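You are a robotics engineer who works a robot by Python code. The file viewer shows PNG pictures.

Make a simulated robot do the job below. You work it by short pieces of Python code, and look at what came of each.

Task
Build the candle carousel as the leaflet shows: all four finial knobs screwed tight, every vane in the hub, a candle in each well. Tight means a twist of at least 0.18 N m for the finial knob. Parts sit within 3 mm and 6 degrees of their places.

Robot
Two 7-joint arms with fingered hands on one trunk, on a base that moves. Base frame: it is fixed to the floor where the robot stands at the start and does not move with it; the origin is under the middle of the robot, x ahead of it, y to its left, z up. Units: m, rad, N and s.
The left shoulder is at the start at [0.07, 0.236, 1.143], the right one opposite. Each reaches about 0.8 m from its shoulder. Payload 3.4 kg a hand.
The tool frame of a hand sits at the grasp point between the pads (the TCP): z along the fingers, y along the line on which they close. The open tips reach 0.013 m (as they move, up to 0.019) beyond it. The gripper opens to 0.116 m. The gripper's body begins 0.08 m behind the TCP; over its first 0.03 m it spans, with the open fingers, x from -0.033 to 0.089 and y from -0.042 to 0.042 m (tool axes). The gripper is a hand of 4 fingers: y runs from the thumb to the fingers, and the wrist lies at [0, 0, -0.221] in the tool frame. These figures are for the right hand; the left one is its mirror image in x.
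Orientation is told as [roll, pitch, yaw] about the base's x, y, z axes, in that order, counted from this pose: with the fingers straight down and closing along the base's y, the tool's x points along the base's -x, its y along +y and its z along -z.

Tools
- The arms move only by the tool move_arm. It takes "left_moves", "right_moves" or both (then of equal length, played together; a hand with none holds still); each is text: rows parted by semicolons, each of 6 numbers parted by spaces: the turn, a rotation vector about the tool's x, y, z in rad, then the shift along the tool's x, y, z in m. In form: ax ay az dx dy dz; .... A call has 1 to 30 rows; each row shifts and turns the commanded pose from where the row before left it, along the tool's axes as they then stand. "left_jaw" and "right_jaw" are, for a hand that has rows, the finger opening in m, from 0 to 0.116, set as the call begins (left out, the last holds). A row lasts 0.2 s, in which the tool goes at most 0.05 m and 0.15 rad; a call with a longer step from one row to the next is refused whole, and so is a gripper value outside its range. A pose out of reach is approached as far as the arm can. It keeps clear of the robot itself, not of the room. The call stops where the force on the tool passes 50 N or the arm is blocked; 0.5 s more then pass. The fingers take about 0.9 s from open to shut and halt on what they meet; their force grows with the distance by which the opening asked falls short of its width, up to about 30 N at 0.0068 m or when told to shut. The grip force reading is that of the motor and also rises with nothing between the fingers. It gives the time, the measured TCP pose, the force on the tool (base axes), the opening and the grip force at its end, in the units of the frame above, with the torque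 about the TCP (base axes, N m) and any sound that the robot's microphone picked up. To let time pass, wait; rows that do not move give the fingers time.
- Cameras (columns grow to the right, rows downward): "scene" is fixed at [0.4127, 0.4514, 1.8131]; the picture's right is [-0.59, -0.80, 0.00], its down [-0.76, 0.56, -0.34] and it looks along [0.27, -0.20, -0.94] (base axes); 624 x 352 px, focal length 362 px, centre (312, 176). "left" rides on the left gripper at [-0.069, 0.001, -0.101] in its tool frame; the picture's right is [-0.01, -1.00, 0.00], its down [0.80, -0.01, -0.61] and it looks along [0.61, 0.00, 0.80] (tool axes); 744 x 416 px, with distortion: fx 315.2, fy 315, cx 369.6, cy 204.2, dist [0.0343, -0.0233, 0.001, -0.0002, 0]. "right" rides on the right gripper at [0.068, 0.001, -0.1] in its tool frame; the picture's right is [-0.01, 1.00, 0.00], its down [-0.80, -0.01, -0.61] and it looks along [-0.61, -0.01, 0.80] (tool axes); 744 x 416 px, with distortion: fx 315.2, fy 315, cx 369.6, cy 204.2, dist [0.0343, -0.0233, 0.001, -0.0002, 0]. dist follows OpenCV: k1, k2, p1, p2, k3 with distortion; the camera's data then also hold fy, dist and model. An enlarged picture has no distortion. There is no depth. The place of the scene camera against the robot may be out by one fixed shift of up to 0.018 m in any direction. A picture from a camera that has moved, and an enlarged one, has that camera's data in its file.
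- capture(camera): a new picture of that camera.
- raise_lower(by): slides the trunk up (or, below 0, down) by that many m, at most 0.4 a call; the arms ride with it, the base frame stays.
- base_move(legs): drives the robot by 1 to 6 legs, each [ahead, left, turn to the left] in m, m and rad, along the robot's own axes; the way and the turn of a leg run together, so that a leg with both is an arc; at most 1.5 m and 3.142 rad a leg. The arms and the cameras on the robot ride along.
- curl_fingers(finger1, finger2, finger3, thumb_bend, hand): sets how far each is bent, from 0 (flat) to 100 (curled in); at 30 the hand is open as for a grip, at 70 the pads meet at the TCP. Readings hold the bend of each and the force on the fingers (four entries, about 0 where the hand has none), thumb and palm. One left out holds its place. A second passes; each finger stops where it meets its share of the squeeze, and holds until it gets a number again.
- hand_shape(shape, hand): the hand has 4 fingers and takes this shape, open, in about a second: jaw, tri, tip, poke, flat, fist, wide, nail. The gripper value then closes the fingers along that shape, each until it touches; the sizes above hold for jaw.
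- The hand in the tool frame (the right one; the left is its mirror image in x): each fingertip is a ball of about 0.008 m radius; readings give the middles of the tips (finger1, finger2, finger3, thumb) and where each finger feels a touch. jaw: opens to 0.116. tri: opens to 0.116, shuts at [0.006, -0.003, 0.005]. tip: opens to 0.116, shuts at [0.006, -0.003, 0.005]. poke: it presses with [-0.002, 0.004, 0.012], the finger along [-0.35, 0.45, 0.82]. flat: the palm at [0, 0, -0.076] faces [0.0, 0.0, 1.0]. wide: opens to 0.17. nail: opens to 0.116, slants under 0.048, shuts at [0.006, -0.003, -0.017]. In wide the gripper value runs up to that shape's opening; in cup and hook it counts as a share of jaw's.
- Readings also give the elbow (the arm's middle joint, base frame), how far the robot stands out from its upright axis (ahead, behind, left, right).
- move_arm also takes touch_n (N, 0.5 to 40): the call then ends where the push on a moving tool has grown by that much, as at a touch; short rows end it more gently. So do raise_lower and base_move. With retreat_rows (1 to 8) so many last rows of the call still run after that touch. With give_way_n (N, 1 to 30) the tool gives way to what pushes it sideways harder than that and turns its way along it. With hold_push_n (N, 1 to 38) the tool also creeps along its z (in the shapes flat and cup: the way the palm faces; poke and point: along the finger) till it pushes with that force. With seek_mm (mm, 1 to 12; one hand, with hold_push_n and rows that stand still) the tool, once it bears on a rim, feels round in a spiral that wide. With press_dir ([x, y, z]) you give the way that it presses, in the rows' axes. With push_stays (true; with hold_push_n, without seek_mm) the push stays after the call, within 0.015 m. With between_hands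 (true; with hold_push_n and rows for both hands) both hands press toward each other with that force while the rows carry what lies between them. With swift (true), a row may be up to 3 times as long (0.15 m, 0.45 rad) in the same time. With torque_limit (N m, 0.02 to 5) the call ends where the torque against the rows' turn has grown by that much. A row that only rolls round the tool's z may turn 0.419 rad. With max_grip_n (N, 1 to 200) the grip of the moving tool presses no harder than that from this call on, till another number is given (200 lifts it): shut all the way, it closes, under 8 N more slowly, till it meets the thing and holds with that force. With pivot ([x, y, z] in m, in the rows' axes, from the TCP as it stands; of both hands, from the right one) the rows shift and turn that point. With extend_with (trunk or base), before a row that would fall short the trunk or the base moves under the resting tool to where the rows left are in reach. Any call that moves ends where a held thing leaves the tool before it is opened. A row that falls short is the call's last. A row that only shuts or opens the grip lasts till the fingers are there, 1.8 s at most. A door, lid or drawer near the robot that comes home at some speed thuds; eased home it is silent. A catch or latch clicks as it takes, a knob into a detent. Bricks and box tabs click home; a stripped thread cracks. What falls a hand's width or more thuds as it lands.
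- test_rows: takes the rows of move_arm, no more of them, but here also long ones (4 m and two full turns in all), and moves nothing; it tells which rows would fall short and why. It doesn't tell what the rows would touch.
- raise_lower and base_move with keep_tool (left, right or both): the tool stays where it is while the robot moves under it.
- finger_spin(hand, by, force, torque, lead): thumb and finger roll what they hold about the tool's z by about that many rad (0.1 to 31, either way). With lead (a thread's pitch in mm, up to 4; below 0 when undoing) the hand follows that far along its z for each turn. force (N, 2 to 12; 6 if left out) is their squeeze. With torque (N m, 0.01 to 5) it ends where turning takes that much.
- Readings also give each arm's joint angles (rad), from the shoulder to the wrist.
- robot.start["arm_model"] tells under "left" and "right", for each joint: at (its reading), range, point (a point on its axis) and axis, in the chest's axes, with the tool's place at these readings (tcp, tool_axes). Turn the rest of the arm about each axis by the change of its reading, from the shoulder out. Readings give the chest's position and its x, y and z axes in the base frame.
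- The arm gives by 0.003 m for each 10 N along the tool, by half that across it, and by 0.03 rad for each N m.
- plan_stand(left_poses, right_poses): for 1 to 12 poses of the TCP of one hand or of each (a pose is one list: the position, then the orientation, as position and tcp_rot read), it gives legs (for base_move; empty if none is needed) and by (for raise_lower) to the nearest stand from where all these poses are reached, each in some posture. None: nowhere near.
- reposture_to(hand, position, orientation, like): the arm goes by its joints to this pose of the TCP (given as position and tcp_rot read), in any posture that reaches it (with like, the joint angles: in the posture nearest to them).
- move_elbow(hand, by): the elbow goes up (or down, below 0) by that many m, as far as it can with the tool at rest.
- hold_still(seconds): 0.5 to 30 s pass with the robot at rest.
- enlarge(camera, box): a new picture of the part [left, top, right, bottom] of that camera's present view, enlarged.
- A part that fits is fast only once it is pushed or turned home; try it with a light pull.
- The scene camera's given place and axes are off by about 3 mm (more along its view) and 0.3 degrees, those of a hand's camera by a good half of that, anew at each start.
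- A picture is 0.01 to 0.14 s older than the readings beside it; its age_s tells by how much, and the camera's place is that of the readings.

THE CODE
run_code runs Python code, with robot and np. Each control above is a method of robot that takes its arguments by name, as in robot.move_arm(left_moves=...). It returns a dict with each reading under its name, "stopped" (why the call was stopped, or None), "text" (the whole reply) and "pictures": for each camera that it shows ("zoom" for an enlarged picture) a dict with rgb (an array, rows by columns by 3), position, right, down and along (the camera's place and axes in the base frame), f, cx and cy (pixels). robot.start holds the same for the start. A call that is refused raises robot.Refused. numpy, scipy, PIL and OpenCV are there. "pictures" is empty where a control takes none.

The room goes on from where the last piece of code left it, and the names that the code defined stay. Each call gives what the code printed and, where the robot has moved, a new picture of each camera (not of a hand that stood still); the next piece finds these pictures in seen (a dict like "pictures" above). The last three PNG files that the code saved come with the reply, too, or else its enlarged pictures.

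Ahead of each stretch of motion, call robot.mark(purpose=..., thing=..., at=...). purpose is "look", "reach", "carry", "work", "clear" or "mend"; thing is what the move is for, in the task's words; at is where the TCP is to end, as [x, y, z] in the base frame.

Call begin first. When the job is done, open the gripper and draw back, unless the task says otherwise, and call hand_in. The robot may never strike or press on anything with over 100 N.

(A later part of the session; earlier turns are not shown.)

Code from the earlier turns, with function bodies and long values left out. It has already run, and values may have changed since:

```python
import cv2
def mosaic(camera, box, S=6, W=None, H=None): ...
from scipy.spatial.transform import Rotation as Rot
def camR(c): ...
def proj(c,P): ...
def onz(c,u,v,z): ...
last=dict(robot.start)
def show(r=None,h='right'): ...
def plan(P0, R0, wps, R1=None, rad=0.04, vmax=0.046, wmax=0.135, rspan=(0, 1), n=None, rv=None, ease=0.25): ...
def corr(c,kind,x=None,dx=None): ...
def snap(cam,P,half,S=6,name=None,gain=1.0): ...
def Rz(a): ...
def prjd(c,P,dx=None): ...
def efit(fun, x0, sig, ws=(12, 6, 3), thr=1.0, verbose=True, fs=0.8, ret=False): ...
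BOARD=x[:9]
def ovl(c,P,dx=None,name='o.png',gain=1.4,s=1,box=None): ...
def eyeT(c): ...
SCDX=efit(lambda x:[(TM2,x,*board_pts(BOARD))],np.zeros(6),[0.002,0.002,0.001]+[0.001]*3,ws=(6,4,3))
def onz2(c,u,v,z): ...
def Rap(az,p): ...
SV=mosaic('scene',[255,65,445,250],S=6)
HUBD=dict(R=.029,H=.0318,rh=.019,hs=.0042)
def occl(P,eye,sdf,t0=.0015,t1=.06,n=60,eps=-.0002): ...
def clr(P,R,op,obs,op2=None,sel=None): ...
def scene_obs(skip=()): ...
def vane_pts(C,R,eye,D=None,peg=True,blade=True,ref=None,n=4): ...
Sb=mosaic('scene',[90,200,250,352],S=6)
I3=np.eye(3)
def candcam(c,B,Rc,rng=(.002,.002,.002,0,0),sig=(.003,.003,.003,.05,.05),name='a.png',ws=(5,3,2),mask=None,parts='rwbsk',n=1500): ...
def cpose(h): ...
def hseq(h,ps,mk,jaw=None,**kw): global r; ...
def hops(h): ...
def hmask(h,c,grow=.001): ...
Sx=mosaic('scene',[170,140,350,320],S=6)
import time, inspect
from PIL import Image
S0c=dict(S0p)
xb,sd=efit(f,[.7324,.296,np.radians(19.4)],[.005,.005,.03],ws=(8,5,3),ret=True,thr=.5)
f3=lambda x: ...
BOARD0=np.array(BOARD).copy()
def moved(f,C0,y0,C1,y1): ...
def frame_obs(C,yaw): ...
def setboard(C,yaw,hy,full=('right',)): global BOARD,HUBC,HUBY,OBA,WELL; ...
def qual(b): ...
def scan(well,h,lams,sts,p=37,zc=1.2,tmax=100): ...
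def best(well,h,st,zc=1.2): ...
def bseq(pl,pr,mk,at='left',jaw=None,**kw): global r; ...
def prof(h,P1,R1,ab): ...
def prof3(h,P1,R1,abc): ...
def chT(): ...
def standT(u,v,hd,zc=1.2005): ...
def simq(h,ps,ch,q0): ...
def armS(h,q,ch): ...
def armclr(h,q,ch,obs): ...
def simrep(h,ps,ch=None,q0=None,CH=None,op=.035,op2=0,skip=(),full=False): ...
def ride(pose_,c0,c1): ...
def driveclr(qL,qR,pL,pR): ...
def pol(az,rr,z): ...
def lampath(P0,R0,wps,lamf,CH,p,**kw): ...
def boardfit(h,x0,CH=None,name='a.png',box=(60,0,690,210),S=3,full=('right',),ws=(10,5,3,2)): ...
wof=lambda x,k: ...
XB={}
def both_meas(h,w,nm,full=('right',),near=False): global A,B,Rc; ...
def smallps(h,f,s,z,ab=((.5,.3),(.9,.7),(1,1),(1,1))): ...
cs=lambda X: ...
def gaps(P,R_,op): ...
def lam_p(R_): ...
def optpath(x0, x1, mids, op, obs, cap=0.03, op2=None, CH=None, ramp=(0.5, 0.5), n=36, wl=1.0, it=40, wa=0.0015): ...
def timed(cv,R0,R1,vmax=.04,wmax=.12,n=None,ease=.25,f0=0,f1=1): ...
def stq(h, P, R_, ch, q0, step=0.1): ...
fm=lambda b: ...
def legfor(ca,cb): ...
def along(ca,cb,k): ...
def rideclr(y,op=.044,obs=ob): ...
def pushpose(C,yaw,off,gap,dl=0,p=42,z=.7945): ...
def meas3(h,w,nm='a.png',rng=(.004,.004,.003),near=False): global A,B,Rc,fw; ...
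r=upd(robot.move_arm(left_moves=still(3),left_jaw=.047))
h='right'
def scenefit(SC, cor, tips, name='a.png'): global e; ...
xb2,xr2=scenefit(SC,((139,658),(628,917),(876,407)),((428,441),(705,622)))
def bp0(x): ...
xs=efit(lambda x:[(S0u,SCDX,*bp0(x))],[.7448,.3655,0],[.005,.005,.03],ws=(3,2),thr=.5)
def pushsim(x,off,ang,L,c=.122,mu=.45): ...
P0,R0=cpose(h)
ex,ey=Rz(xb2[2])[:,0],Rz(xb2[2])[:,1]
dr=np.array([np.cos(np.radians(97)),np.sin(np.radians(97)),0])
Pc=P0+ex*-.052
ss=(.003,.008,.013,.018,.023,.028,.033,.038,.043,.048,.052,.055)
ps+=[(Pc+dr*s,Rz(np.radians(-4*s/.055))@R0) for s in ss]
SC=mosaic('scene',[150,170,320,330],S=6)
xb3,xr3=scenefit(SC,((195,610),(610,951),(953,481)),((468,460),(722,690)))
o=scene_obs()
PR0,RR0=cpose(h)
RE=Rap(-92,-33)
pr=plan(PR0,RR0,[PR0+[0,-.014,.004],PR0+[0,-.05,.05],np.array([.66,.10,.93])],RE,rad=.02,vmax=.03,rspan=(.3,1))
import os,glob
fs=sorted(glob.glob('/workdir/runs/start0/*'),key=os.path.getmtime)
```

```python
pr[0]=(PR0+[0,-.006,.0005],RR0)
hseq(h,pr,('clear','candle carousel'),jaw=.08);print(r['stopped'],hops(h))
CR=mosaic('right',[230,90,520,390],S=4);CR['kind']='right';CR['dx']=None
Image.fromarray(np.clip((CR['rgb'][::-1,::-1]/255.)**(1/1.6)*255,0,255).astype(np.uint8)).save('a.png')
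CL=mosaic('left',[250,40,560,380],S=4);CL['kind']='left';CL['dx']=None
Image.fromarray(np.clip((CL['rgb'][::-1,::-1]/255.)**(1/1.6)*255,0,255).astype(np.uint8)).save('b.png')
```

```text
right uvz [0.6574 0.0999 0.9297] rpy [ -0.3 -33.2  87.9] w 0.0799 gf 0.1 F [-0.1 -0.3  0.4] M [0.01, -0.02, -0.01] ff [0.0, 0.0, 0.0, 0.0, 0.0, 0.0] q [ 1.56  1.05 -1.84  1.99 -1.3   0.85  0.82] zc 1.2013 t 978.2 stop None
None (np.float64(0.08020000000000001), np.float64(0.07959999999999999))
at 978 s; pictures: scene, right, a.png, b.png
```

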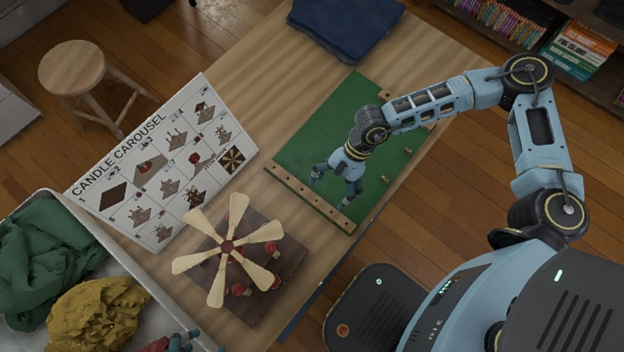

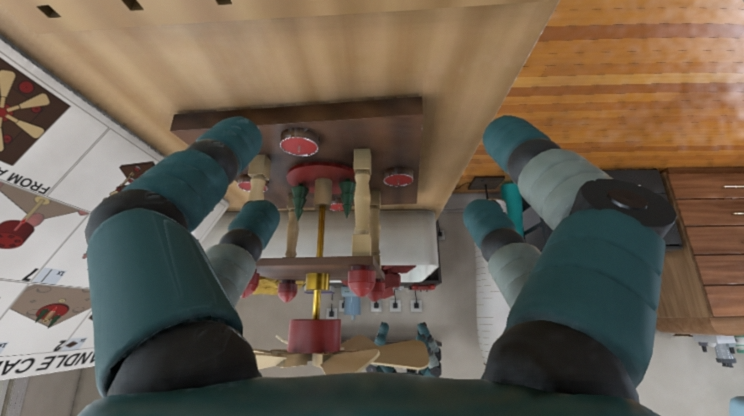

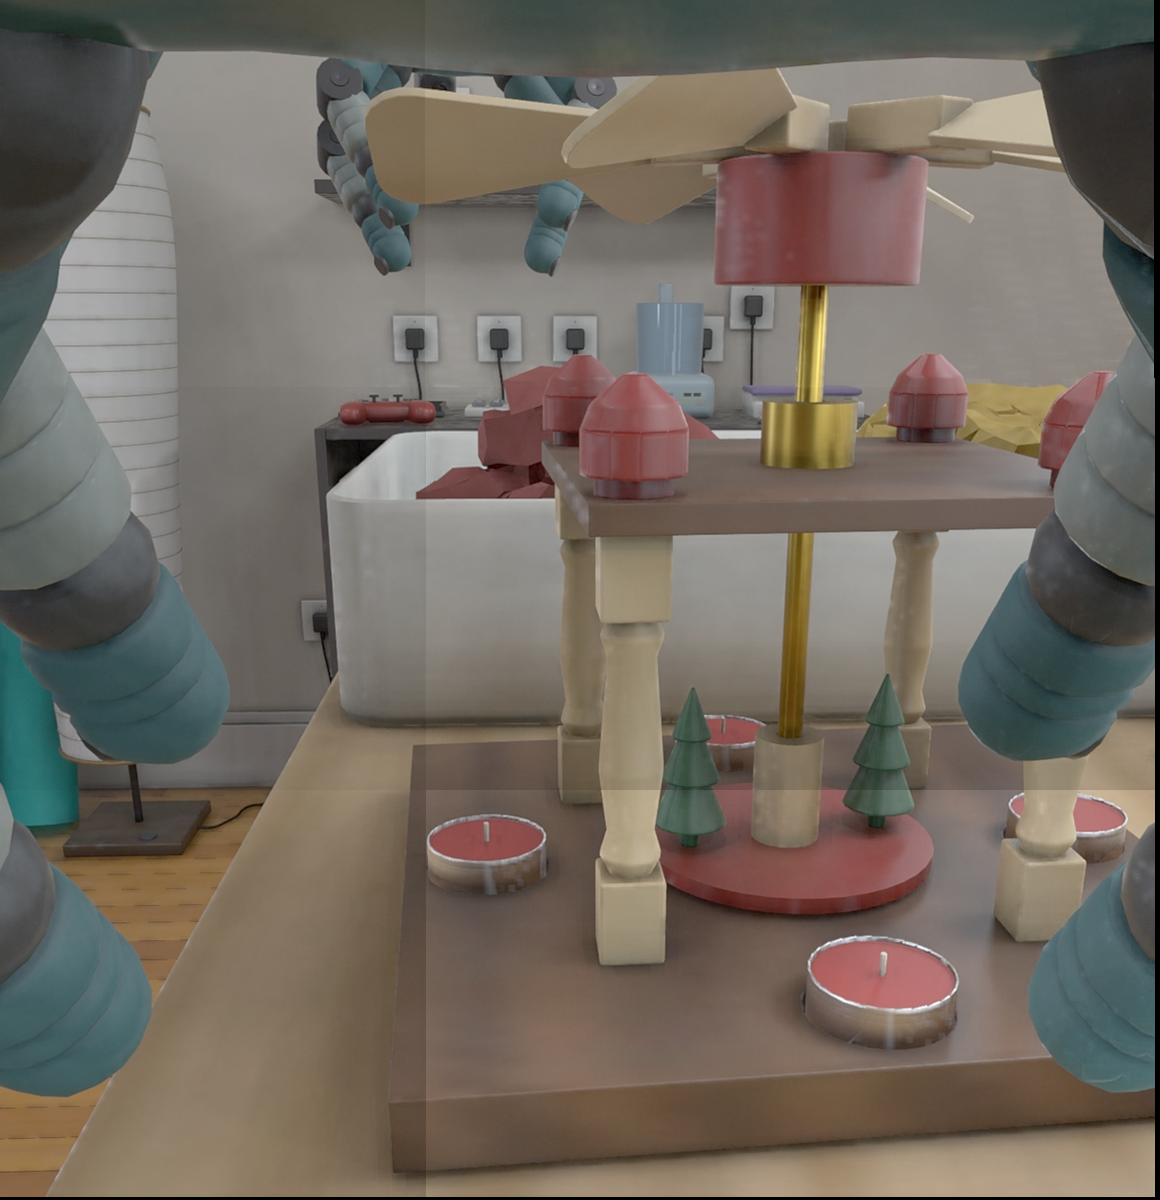

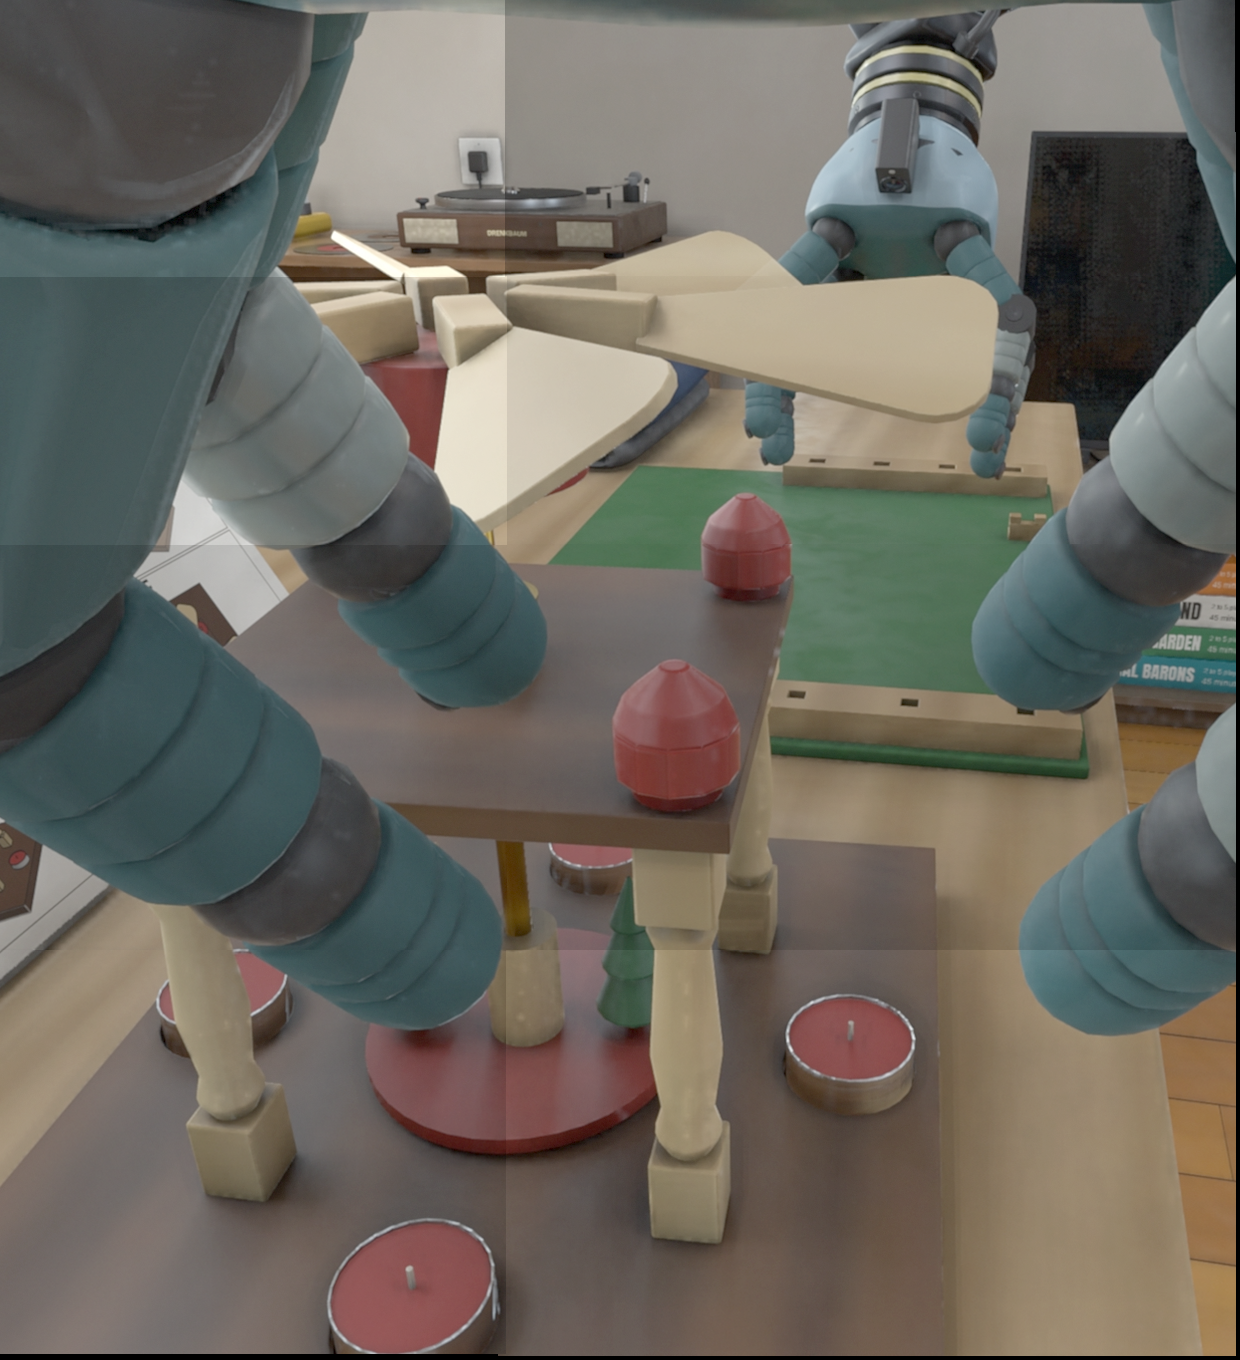

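```python
nom=lambda P:np.zeros(len(P),bool);ALL=('right','near','far','left')
for h in('right','left'):
    XB[h]=boardfit(h,BOARD[:4].copy(),None,None,box=(120,0,620,260),full=ALL,ws=(10,6,3,2))
for h,c,ws_ in(('right',CR,('right','near')),('left',CL,('left','near','far'))):
    for w in ws_:
        W0=wof(XB[h],w);fo=frame_obs(XB[h],XB[h][3]);e=eyeT(c);hm=hmask(h,c);m=lambda P:hm(P)|occl(P,e,lambda X:np.min([fo['col%d'%i](X) for i in range(4)],0),t0=0,eps=.001,t1=.2)
        Bx,Rx=candcam(c,W0-[0,0,.004],I3,rng=(.002,.002,.002,.1,.1),sig=(.002,.002,.002,.1,.1),name=None,parts='rwk',mask=m);print('  ',h,w,'foot - well rim centre mm',((Bx-W0)*1000).round(1),'tilt %.1f'%np.degrees(np.arccos(Rx[2,2])))
SC=mosaic('scene',[150,170,320,330],S=6);SC['kind']='scene';SC['dx']=SCDX;e=eyeT(SC)
for k in range(6):
    Rk=Rz(xr3[3]+k*np.pi/3);Ck=xr3[:3]+Rk@[HUBD['rh'],0,0]
    f=lambda x:[(SC,SCDX,*vane_pts(Ck+Rk@x[:3],Rk@Rot.from_rotvec(x[3:]).as_matrix(),e,peg=False,ref=(Ck,Rk)))]
    x=efit(f,np.zeros(6),[.003,.003,.002,.05,.05,.05],ws=(6,3),verbose=False);print('vane',k,(x[:3]*1000).round(1),np.degrees(x[3:]).round(1))
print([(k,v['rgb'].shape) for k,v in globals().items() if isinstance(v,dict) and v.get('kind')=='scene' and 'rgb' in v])
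```

```text
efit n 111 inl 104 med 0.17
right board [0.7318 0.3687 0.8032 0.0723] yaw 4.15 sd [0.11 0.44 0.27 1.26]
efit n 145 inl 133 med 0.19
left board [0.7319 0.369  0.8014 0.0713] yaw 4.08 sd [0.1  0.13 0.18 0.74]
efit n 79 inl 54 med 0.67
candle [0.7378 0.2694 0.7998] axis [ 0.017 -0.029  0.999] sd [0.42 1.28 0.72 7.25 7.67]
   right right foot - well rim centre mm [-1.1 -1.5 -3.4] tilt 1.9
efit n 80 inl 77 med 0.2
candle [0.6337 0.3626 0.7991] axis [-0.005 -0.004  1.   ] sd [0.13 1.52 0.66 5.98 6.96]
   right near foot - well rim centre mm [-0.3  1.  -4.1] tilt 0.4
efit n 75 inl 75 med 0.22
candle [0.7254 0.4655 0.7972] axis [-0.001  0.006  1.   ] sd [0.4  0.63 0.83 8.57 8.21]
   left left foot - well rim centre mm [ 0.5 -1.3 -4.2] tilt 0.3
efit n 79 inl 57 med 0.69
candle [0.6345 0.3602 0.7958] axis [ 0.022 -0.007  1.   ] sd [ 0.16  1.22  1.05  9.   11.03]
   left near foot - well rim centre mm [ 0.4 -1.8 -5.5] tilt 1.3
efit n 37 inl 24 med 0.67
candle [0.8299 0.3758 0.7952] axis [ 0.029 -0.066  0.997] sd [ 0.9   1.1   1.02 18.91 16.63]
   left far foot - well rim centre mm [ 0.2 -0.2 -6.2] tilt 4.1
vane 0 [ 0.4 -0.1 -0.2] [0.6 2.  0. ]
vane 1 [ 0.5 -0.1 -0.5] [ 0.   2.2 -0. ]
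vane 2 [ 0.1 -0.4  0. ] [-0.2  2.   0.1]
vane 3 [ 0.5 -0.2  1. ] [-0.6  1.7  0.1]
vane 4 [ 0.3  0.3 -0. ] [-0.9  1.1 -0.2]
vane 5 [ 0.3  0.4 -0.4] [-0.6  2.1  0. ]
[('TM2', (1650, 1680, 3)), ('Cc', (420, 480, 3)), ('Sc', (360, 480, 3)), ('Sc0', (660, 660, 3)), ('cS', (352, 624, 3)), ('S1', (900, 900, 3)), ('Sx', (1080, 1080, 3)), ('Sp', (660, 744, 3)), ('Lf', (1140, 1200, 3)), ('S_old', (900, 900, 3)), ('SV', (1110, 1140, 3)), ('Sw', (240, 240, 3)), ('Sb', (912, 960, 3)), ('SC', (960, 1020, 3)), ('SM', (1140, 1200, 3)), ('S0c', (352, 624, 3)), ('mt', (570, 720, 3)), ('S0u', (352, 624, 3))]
at 978 s; pictures: 5272_zoom.png, 5273_zoom.png, 5274_zoom.png
```

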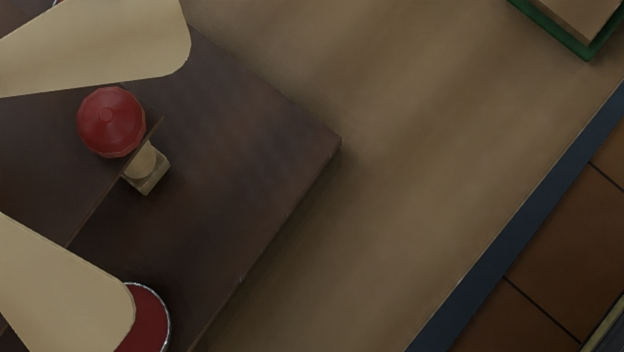

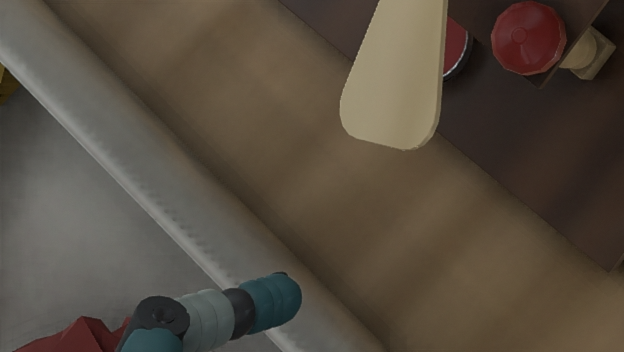

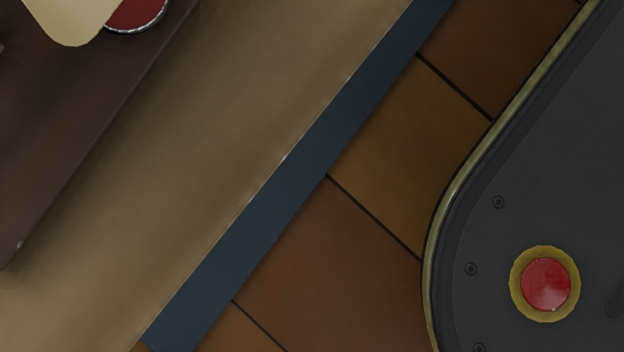

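```python
ims=[]
for k in('S1','S_old','Sx','Sp','SV','Sb'):
    im=np.clip((globals()[k]['rgb']/255.)**(1/1.5)*255,0,255).astype(np.uint8);im=cv2.resize(im,(500,500));cv2.putText(im,k,(10,30),0,1,(255,255,0),2);ims.append(im)
Image.fromarray(np.vstack([np.hstack(ims[:3]),np.hstack(ims[3:])])).save('a.png')
W0=wof(XB['right'],'far');m=snap('right',W0,(40,25));Image.fromarray(cv2.resize(np.clip((m['rgb'][::-1,::-1]/255.)**(1/1.7)*255,0,255).astype(np.uint8),None,fx=2,fy=2,interpolation=cv2.INTER_CUBIC)).save('b.png')
# turntable's angle from the trees' tips in the two hand cameras
def ray(c,u,v):
    a=onz2(c,u,v,.8);e=eyeT(c);return e,(a-e)/np.linalg.norm(a-e)
H_,W_=CR['rgb'].shape[:2];T=[]
for u,v in((692,845),(877,827)): T.append(onz2(CR,W_-1-u,H_-1-v,.8155))
print(T,np.degrees(np.arctan2(*(T[1]-T[0])[1::-1])),onz2(CR,W_-1-785,H_-1-835,.8155),np.degrees(XB['right'][3]))
```

```text
Traceback (most recent call last):
  File "code491", line 8, in ray
    a=onz2(c,u,v,.8);e=eyeT(c);return e,(a-e)/np.linalg.norm(a-e)
  File "code99", line 5, in onz2
    cc=corr(c,c['kind'],dx=None if c.get('dx') is None else np.r_[RT@c['dx'][:3],RT@c['dx'][3:]]);return UV(onz(cc,u+.5,v+.5,z))
  File "code14", line 17, in corr
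    o=dict(c);R=camR(c)
                ~~~~^^^
  File "code4", line 7, in camR
    u,_,vt=np.linalg.svd(R); return u@vt
           ~~~~~~~~~~~~~^^^
RecursionError: maximum recursion depth exceeded
at 978 s; pictures: a.png, b.png
```

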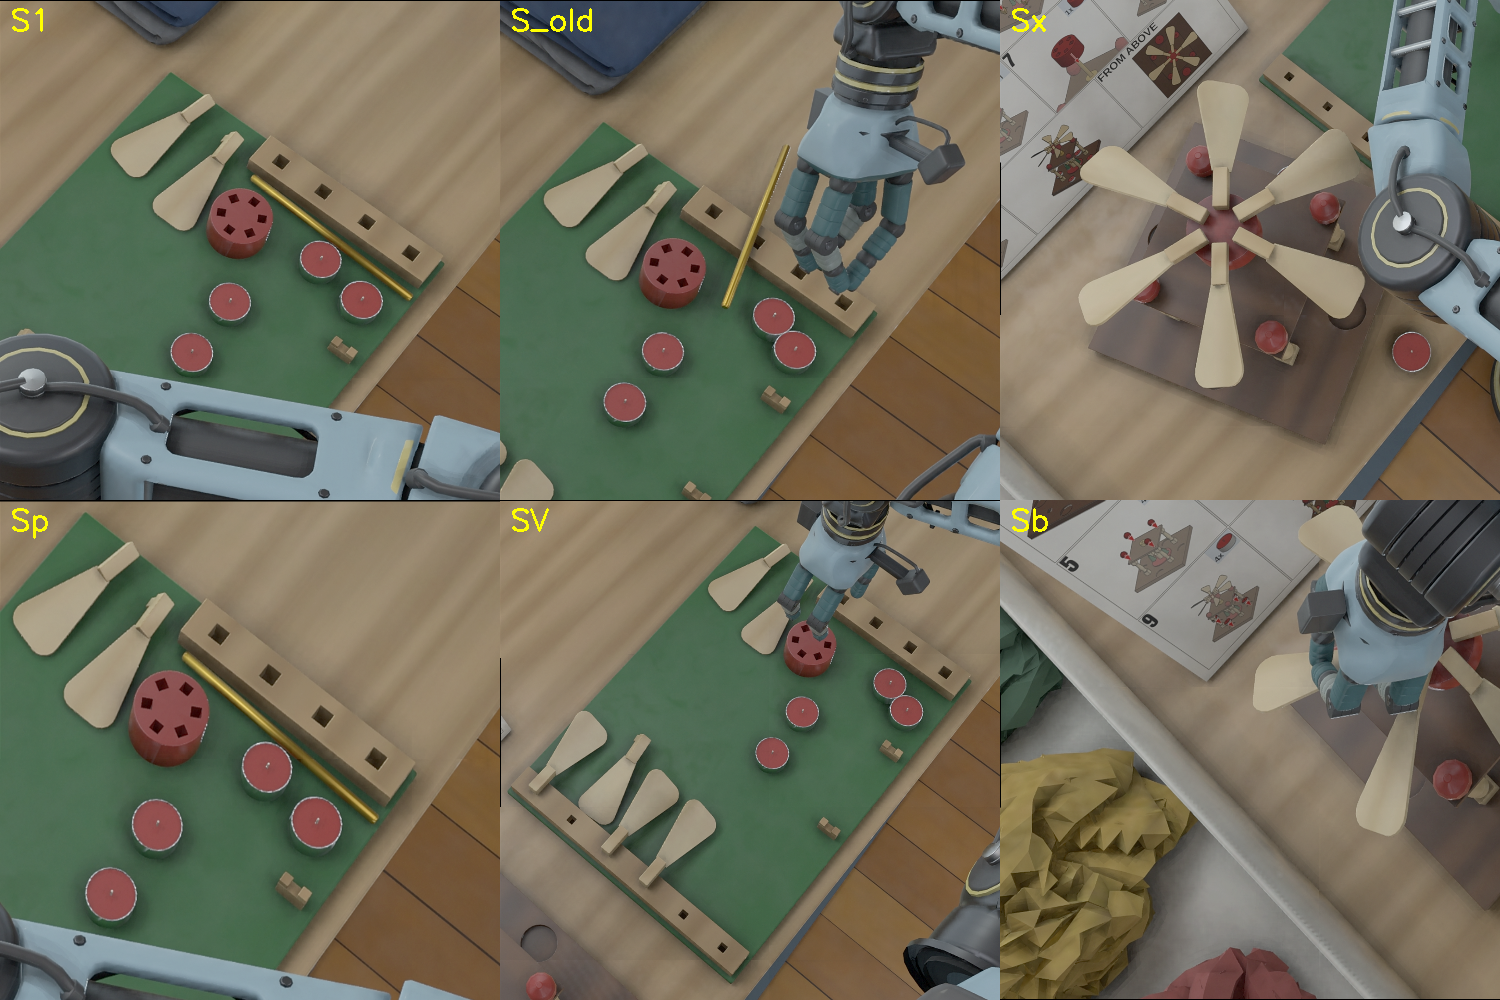

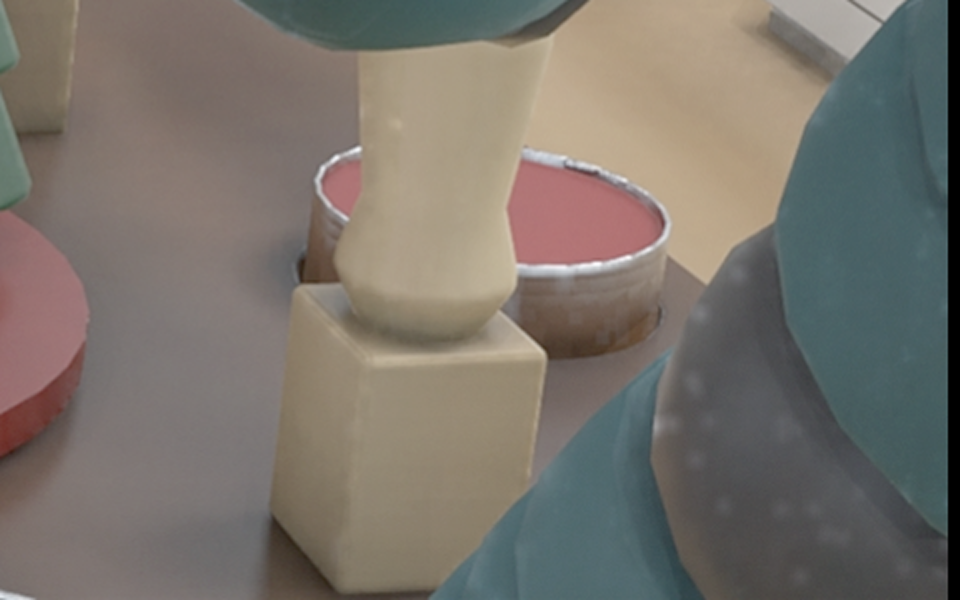

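```python
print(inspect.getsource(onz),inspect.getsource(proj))
def ray(c,u,v):
    x,y=(u-c['cx'])/c['f'],(v-c['cy'])/c['f'];d=np.array(c['right'])*x+np.array(c['down'])*y+np.array(c['along']);return d/np.linalg.norm(d)
try:
    Pt=np.array([.7,.33,.8155]);uv=prjd(CR,Pt)[0];print(onz2(CR,*uv,.8155))
    H_,W_=CR['rgb'].shape[:2];T=[onz2(CR,W_-1-u,H_-1-v,.8155) for u,v in((692,843),(877,825))]
    print(T,'trees',np.degrees(np.arctan2(*(T[1]-T[0])[1::-1])),'board',np.degrees(XB['right'][3]))
    T=[onz2(CR,W_-1-u,H_-1-v,.8155) for u,v in((692,843),(877,825))];print((T[0]+T[1])/2,XB['right'])
except Exception as ex: print(repr(ex))
def knobcrop(c,dx,C,yaw,z=.9445,half=.02,n=360):
    g=(np.arange(n)-n/2+.5)/n*2*half;X,Y=np.meshgrid(g,-g);P=np.r_[C[:2],z]+np.c_[X.ravel(),Y.ravel(),0*X.ravel()]@Rz(yaw).T;uv=prjd(c,P,dx).astype(np.float32)
    return np.clip((cv2.remap(np.asarray(c['rgb']).astype(np.uint8),uv[:,0].reshape(n,n),uv[:,1].reshape(n,n),cv2.INTER_CUBIC)/255.)**(1/1.5)*330,0,255).astype(np.uint8)
kn=lambda x,yaw,a,b:np.r_[x[:2],0]+Rz(yaw)@[a*.0601,b*.0601,0]
row=[knobcrop(Sb,SCDX,kn(BOARD0,BOARD0[3],-1,1),BOARD0[3]),knobcrop(Sx,SCDX,kn(xb,xb[2],-1,1),xb[2]),knobcrop(SC,SCDX,kn(xb3,xb3[2],-1,1),xb3[2])]
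Image.fromarray(np.hstack(row)).save('a.png')
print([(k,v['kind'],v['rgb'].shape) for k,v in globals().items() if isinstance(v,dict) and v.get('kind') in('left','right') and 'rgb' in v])
```

```text
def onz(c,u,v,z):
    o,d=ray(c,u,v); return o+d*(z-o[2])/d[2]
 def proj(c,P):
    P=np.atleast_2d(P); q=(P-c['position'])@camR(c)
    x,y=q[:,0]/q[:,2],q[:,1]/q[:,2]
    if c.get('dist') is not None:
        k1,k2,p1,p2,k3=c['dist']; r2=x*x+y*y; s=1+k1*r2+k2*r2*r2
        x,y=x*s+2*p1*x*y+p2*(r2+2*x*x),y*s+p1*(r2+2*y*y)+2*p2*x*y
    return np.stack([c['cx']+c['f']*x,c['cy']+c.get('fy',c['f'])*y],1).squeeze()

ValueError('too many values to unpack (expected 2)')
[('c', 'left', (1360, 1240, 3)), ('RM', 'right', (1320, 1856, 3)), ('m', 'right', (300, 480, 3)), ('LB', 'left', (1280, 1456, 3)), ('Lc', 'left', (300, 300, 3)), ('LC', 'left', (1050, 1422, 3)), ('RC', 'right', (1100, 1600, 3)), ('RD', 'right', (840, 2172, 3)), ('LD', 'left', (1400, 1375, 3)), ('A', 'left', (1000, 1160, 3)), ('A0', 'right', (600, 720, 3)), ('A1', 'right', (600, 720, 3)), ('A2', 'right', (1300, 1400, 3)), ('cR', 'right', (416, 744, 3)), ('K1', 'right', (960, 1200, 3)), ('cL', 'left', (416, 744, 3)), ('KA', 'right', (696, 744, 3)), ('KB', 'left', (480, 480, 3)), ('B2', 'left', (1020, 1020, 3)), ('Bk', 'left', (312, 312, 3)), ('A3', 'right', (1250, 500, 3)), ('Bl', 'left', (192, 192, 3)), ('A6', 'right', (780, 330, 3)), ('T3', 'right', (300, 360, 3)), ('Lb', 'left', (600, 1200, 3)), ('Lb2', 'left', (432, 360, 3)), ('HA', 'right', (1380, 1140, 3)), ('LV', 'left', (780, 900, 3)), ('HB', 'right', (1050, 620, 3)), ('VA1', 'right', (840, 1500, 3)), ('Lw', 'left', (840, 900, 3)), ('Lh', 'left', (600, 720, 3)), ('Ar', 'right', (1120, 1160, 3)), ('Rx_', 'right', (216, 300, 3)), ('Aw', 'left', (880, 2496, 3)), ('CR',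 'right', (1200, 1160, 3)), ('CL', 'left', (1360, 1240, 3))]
at 978 s; pictures: a.png
```

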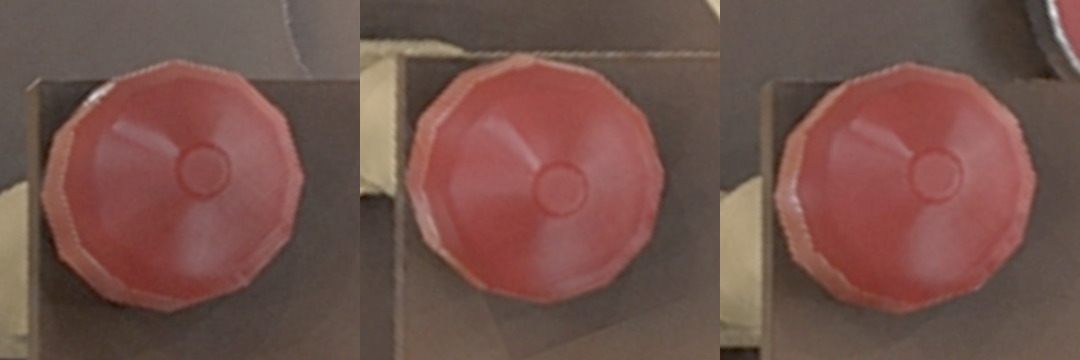

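```python
def ray(c,u,v):
    d=camR(c)@np.array([(u-c['cx'])/c['f'],(v-c['cy'])/c.get('fy',c['f']),1.]);return np.array(c['position']),d/np.linalg.norm(d)
Pt=np.array([.7,.33,.8155]);print(onz2(CR,*prjd(CR,Pt)[0],.8155))
H_,W_=CR['rgb'].shape[:2];cc=corr(CR,'right');out=[]
for zt in(.812,.8155):
    T=[onz2(CR,W_-1-u,H_-1-v,zt) for u,v in((692,843),(877,825))];print(zt,'trees',np.degrees(np.arctan2(*(T[1]-T[0])[1::-1])).round(1),'board',np.degrees(XB['right'][3]).round(1),'mid',((T[0]+T[1])/2-XB['right'][:3]).round(4))
row=[knobcrop(SV,SCDX,kn(BOARD0,BOARD0[3],-1,-1),BOARD0[3]),knobcrop(Sx,SCDX,kn(xb,xb[2],-1,-1),xb[2]),knobcrop(SC,SCDX,kn(xb3,xb3[2],-1,-1),xb3[2])]
Image.fromarray(np.hstack(row)).save('a.png')
# the rest of the table against the start
now=np.asarray(robot.capture(camera='scene')['pictures']['scene']['rgb']).astype(np.uint8)
Image.fromarray(cv2.resize(np.vstack([S0c['rgb'],now]),None,fx=1.8,fy=1.8,interpolation=cv2.INTER_CUBIC)).save('b.png')
Image.fromarray(cv2.resize(cv2.addWeighted(S0c['rgb'],.5,now,.5,0),None,fx=2,fy=2,interpolation=cv2.INTER_CUBIC)).save('c.png')
o=scene_obs()
for h in('left','right'): show(h=h);print(clr(*cpose(h),hops(h)[0],o))
```

```text
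[0.7    0.33   0.8155]
0.812 trees 11.0 board 4.1 mid [-0.     -0.0033  0.0088]
0.8155 trees 11.0 board 4.1 mid [-0.0017 -0.0114  0.0123]
left uvz [0.6258 0.5447 1.007 ] rpy [  0.   26.5 100. ] w 0.0474 gf 0.0 F [-0.5  0.5 -0.2] M [0.0, 0.02, -0.02] ff [0.0, 0.0, 0.0, 0.1, 0.1, 0.1] q [ 1.02  1.6  -1.01  1.96 -1.15  1.34  0.48] zc 1.2013 t 978.2 stop None
{'v120': 43.8, 'wash': 48.3, 'knob2': 97.2, 'basket': 98.8}
right uvz [0.6583 0.1007 0.9308] rpy [ -0.5 -33.4  88. ] w 0.0799 gf 0.1 F [-0.1 -0.3  0.4] M [0.01, -0.02, -0.01] ff [0.0, 0.0, 0.0, 0.0, 0.0, 0.0] q [ 1.56  1.05 -1.84  1.99 -1.3   0.85  0.82] zc 1.2013 t 978.2 stop None
{'vrack': 104.9, 'mat': 119.9, 'table': 127.7, 'v240': 155.5}
at 978 s; pictures: a.png, b.png, c.png
```

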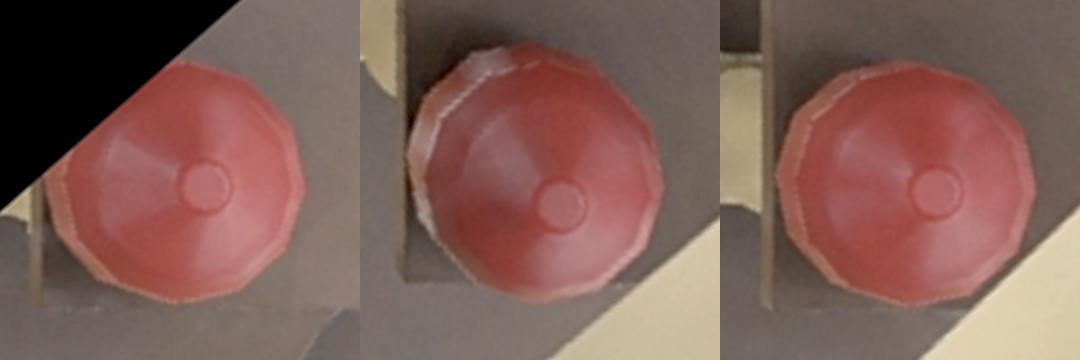

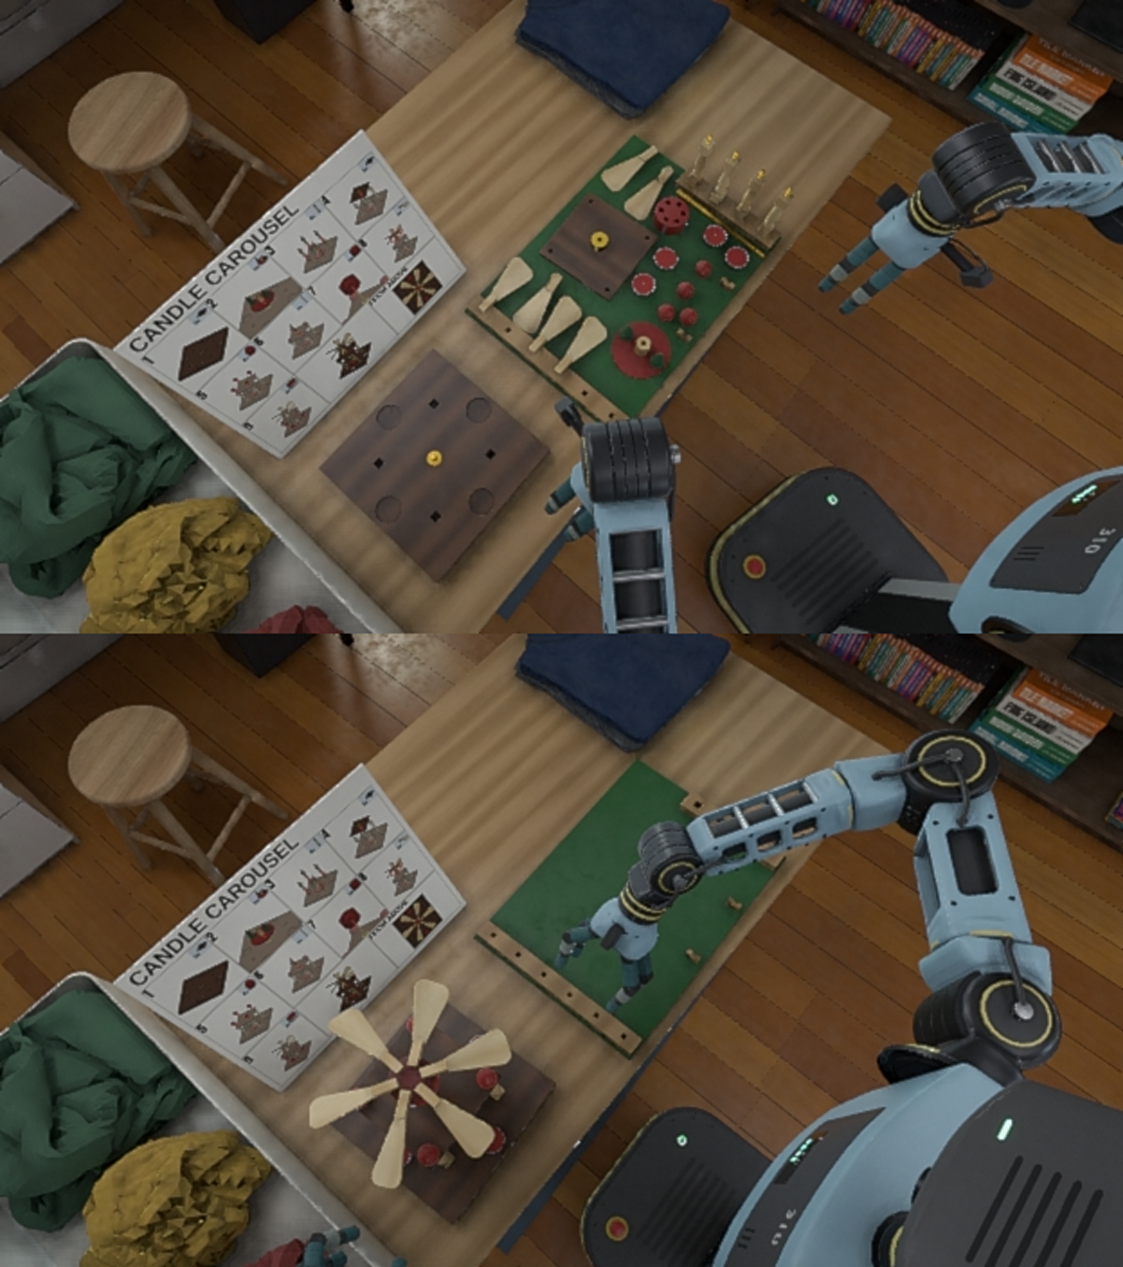

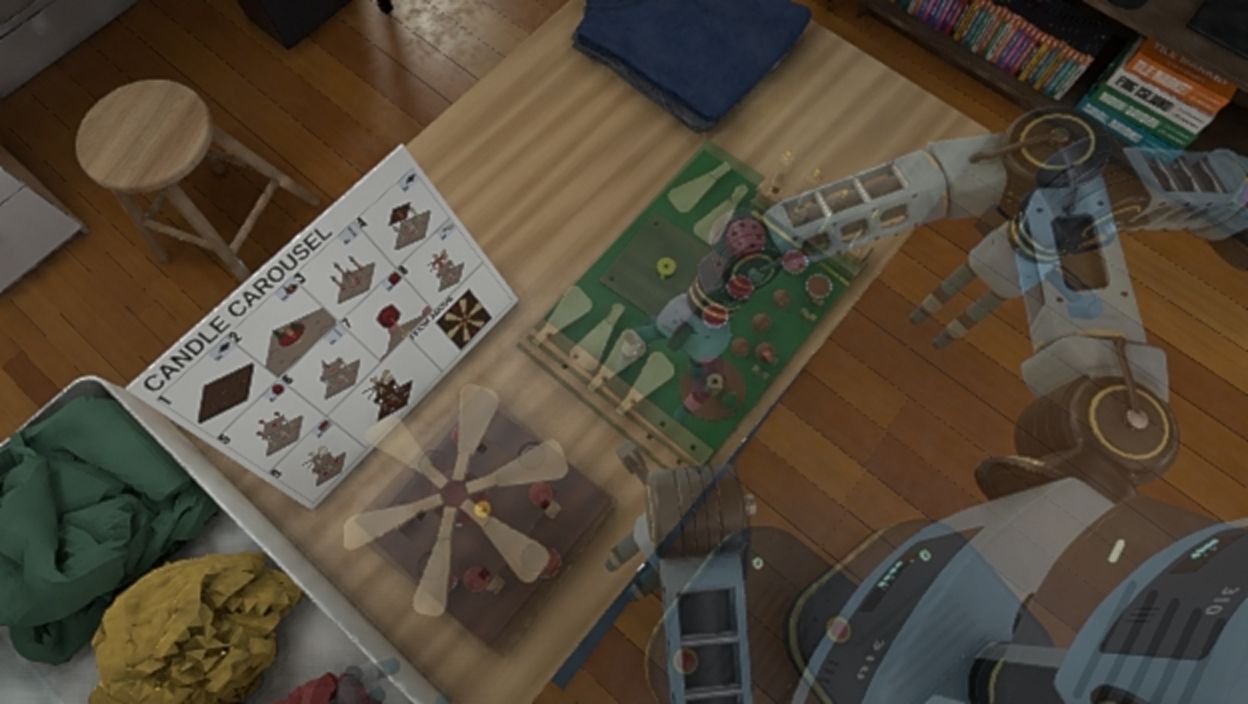

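```python
Cb=XB['right'][:3].copy();TR=snap('right',Cb+[0,0,.04],(50,38));TL=snap('left',XB['left'][:3]+[0,0,.04],(55,50))
for c,nm in((TR,'a.png'),(TL,'b.png')):
    Image.fromarray(cv2.resize(np.clip((c['rgb']/255.)**(1/1.8)*255,0,255).astype(np.uint8),None,fx=2,fy=2,interpolation=cv2.INTER_CUBIC)).save(nm);print(eyeT(c),c['rgb'].shape)
```

```text
[ 0.6525 -0.0129  0.9764] (456, 600, 3)
[0.6067 0.6542 1.066 ] (600, 660, 3)
at 978 s; pictures: a.png, b.png
```

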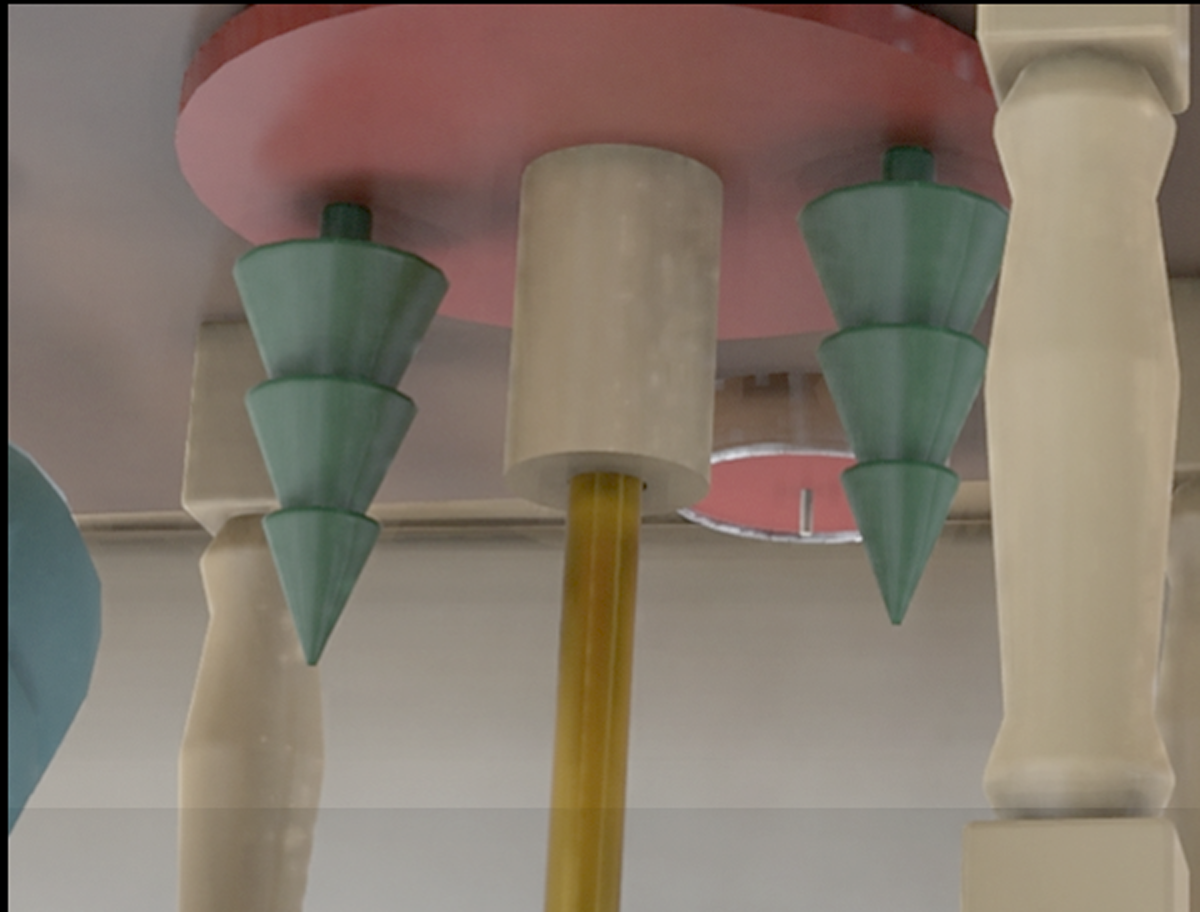

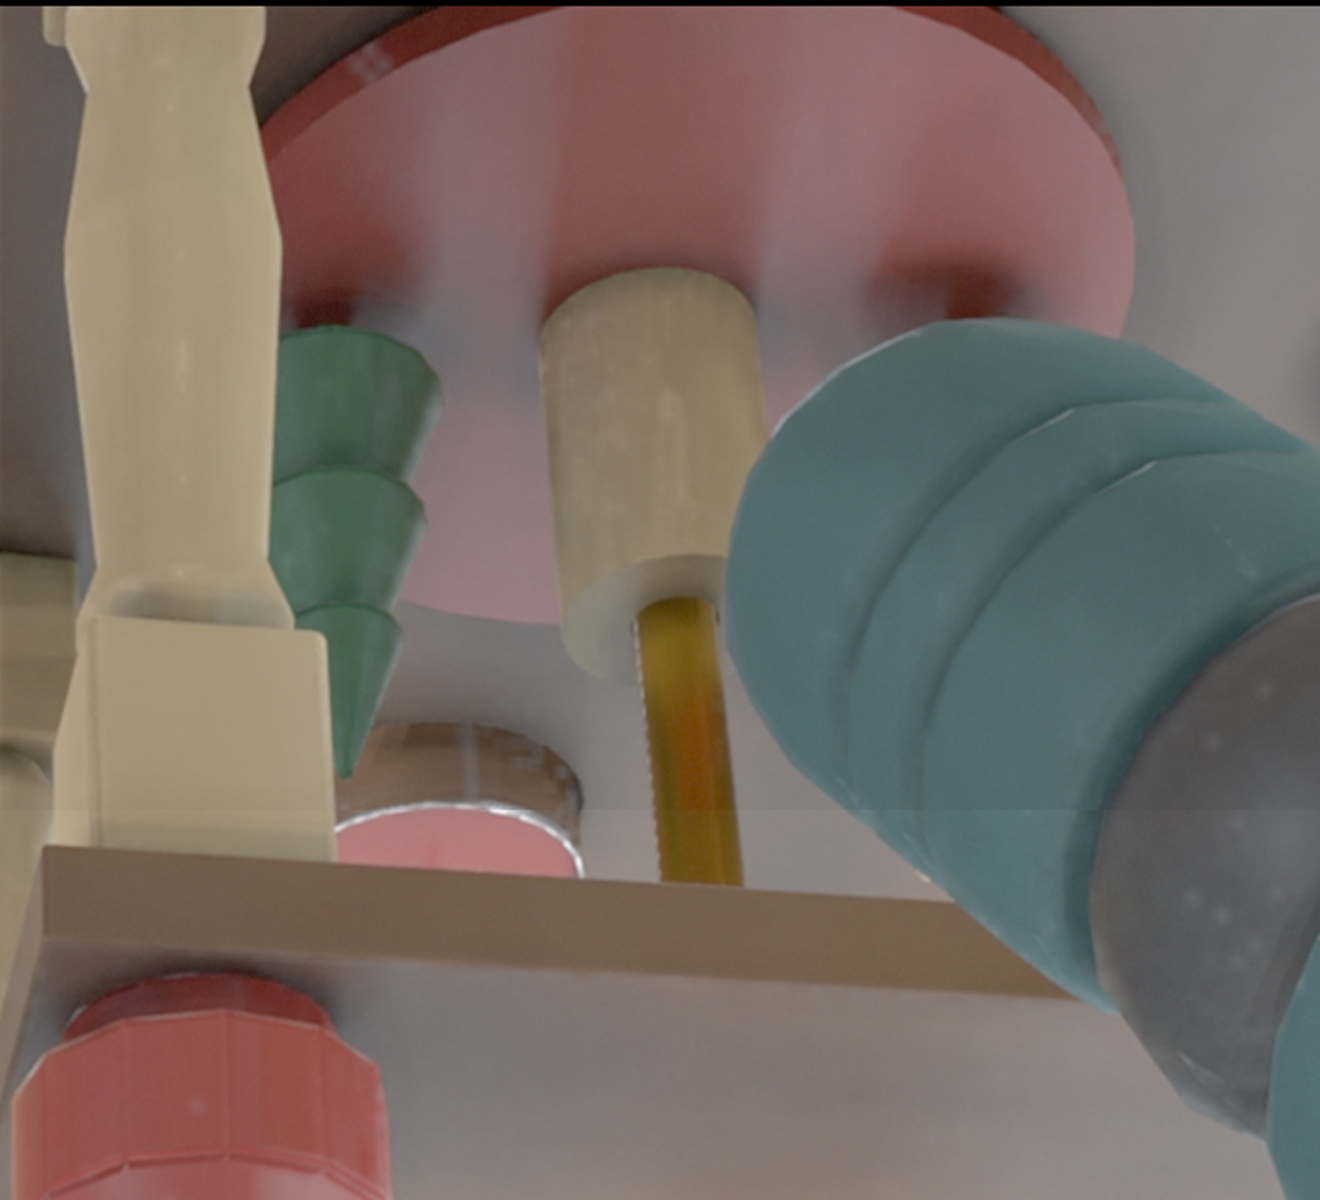

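```python
from scipy.optimize import brentq
px=lambda p:(np.array(p)+.5)/2-.5;Cb=XB['right'][:3];vd=(Cb-eyeT(TR))*[1,1,0];vd/=np.linalg.norm(vd)
for nm,a,b,rad in(('stem',(347,203),(909,146),.003),('cone1',(341,240),(905,183),.012),('cone2',(331,377),(902,325),.009),('cone3',(322,508),(900,461),.006),('tip',(312,665),(897,625),0)):
    f=lambda z:((onz2(TR,*px(a),z)+onz2(TR,*px(b),z))/2-Cb)@vd+rad;z=brentq(f,.79,.9);d=onz2(TR,*px(a),z)-onz2(TR,*px(b),z)
    print(nm,'z %.4f'%z,'r %.4f'%(np.linalg.norm(d)/2),'angle to board %.1f'%np.degrees(np.arctan2(d[1],d[0])-XB['right'][3]))
loc=lambda h,P:(P-XB[h][:3])@Rz(XB[h][3])
def lr(h,c,p): a,b=loc(h,eyeT(c)),loc(h,onz2(c,*px(p),.85));return a,(b-a)/np.linalg.norm(b-a)
(a1,d1),(a2,d2)=lr('right',TR,(897,625)),lr('left',TL,(346,778));t=np.linalg.lstsq(np.c_[d1,-d2],a2-a1,rcond=None)[0];p1,p2_=a1+d1*t[0],a2+d2*t[1];print(p1,p2_,np.degrees(np.arctan2(-(p1+p2_)[1],-(p1+p2_)[0])))
```

```text
stem z 0.8107 r 0.0330 angle to board 7.3
cone1 z 0.8189 r 0.0323 angle to board 7.6
cone2 z 0.8337 r 0.0325 angle to board 7.5
cone3 z 0.8477 r 0.0327 angle to board 7.4
tip z 0.8636 r 0.0331 angle to board 6.9
[-0.0331 -0.004   0.0604] [-0.0326 -0.004   0.0606] 6.942529678816253
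at 978 s; pictures: none, as the robot has not moved
```

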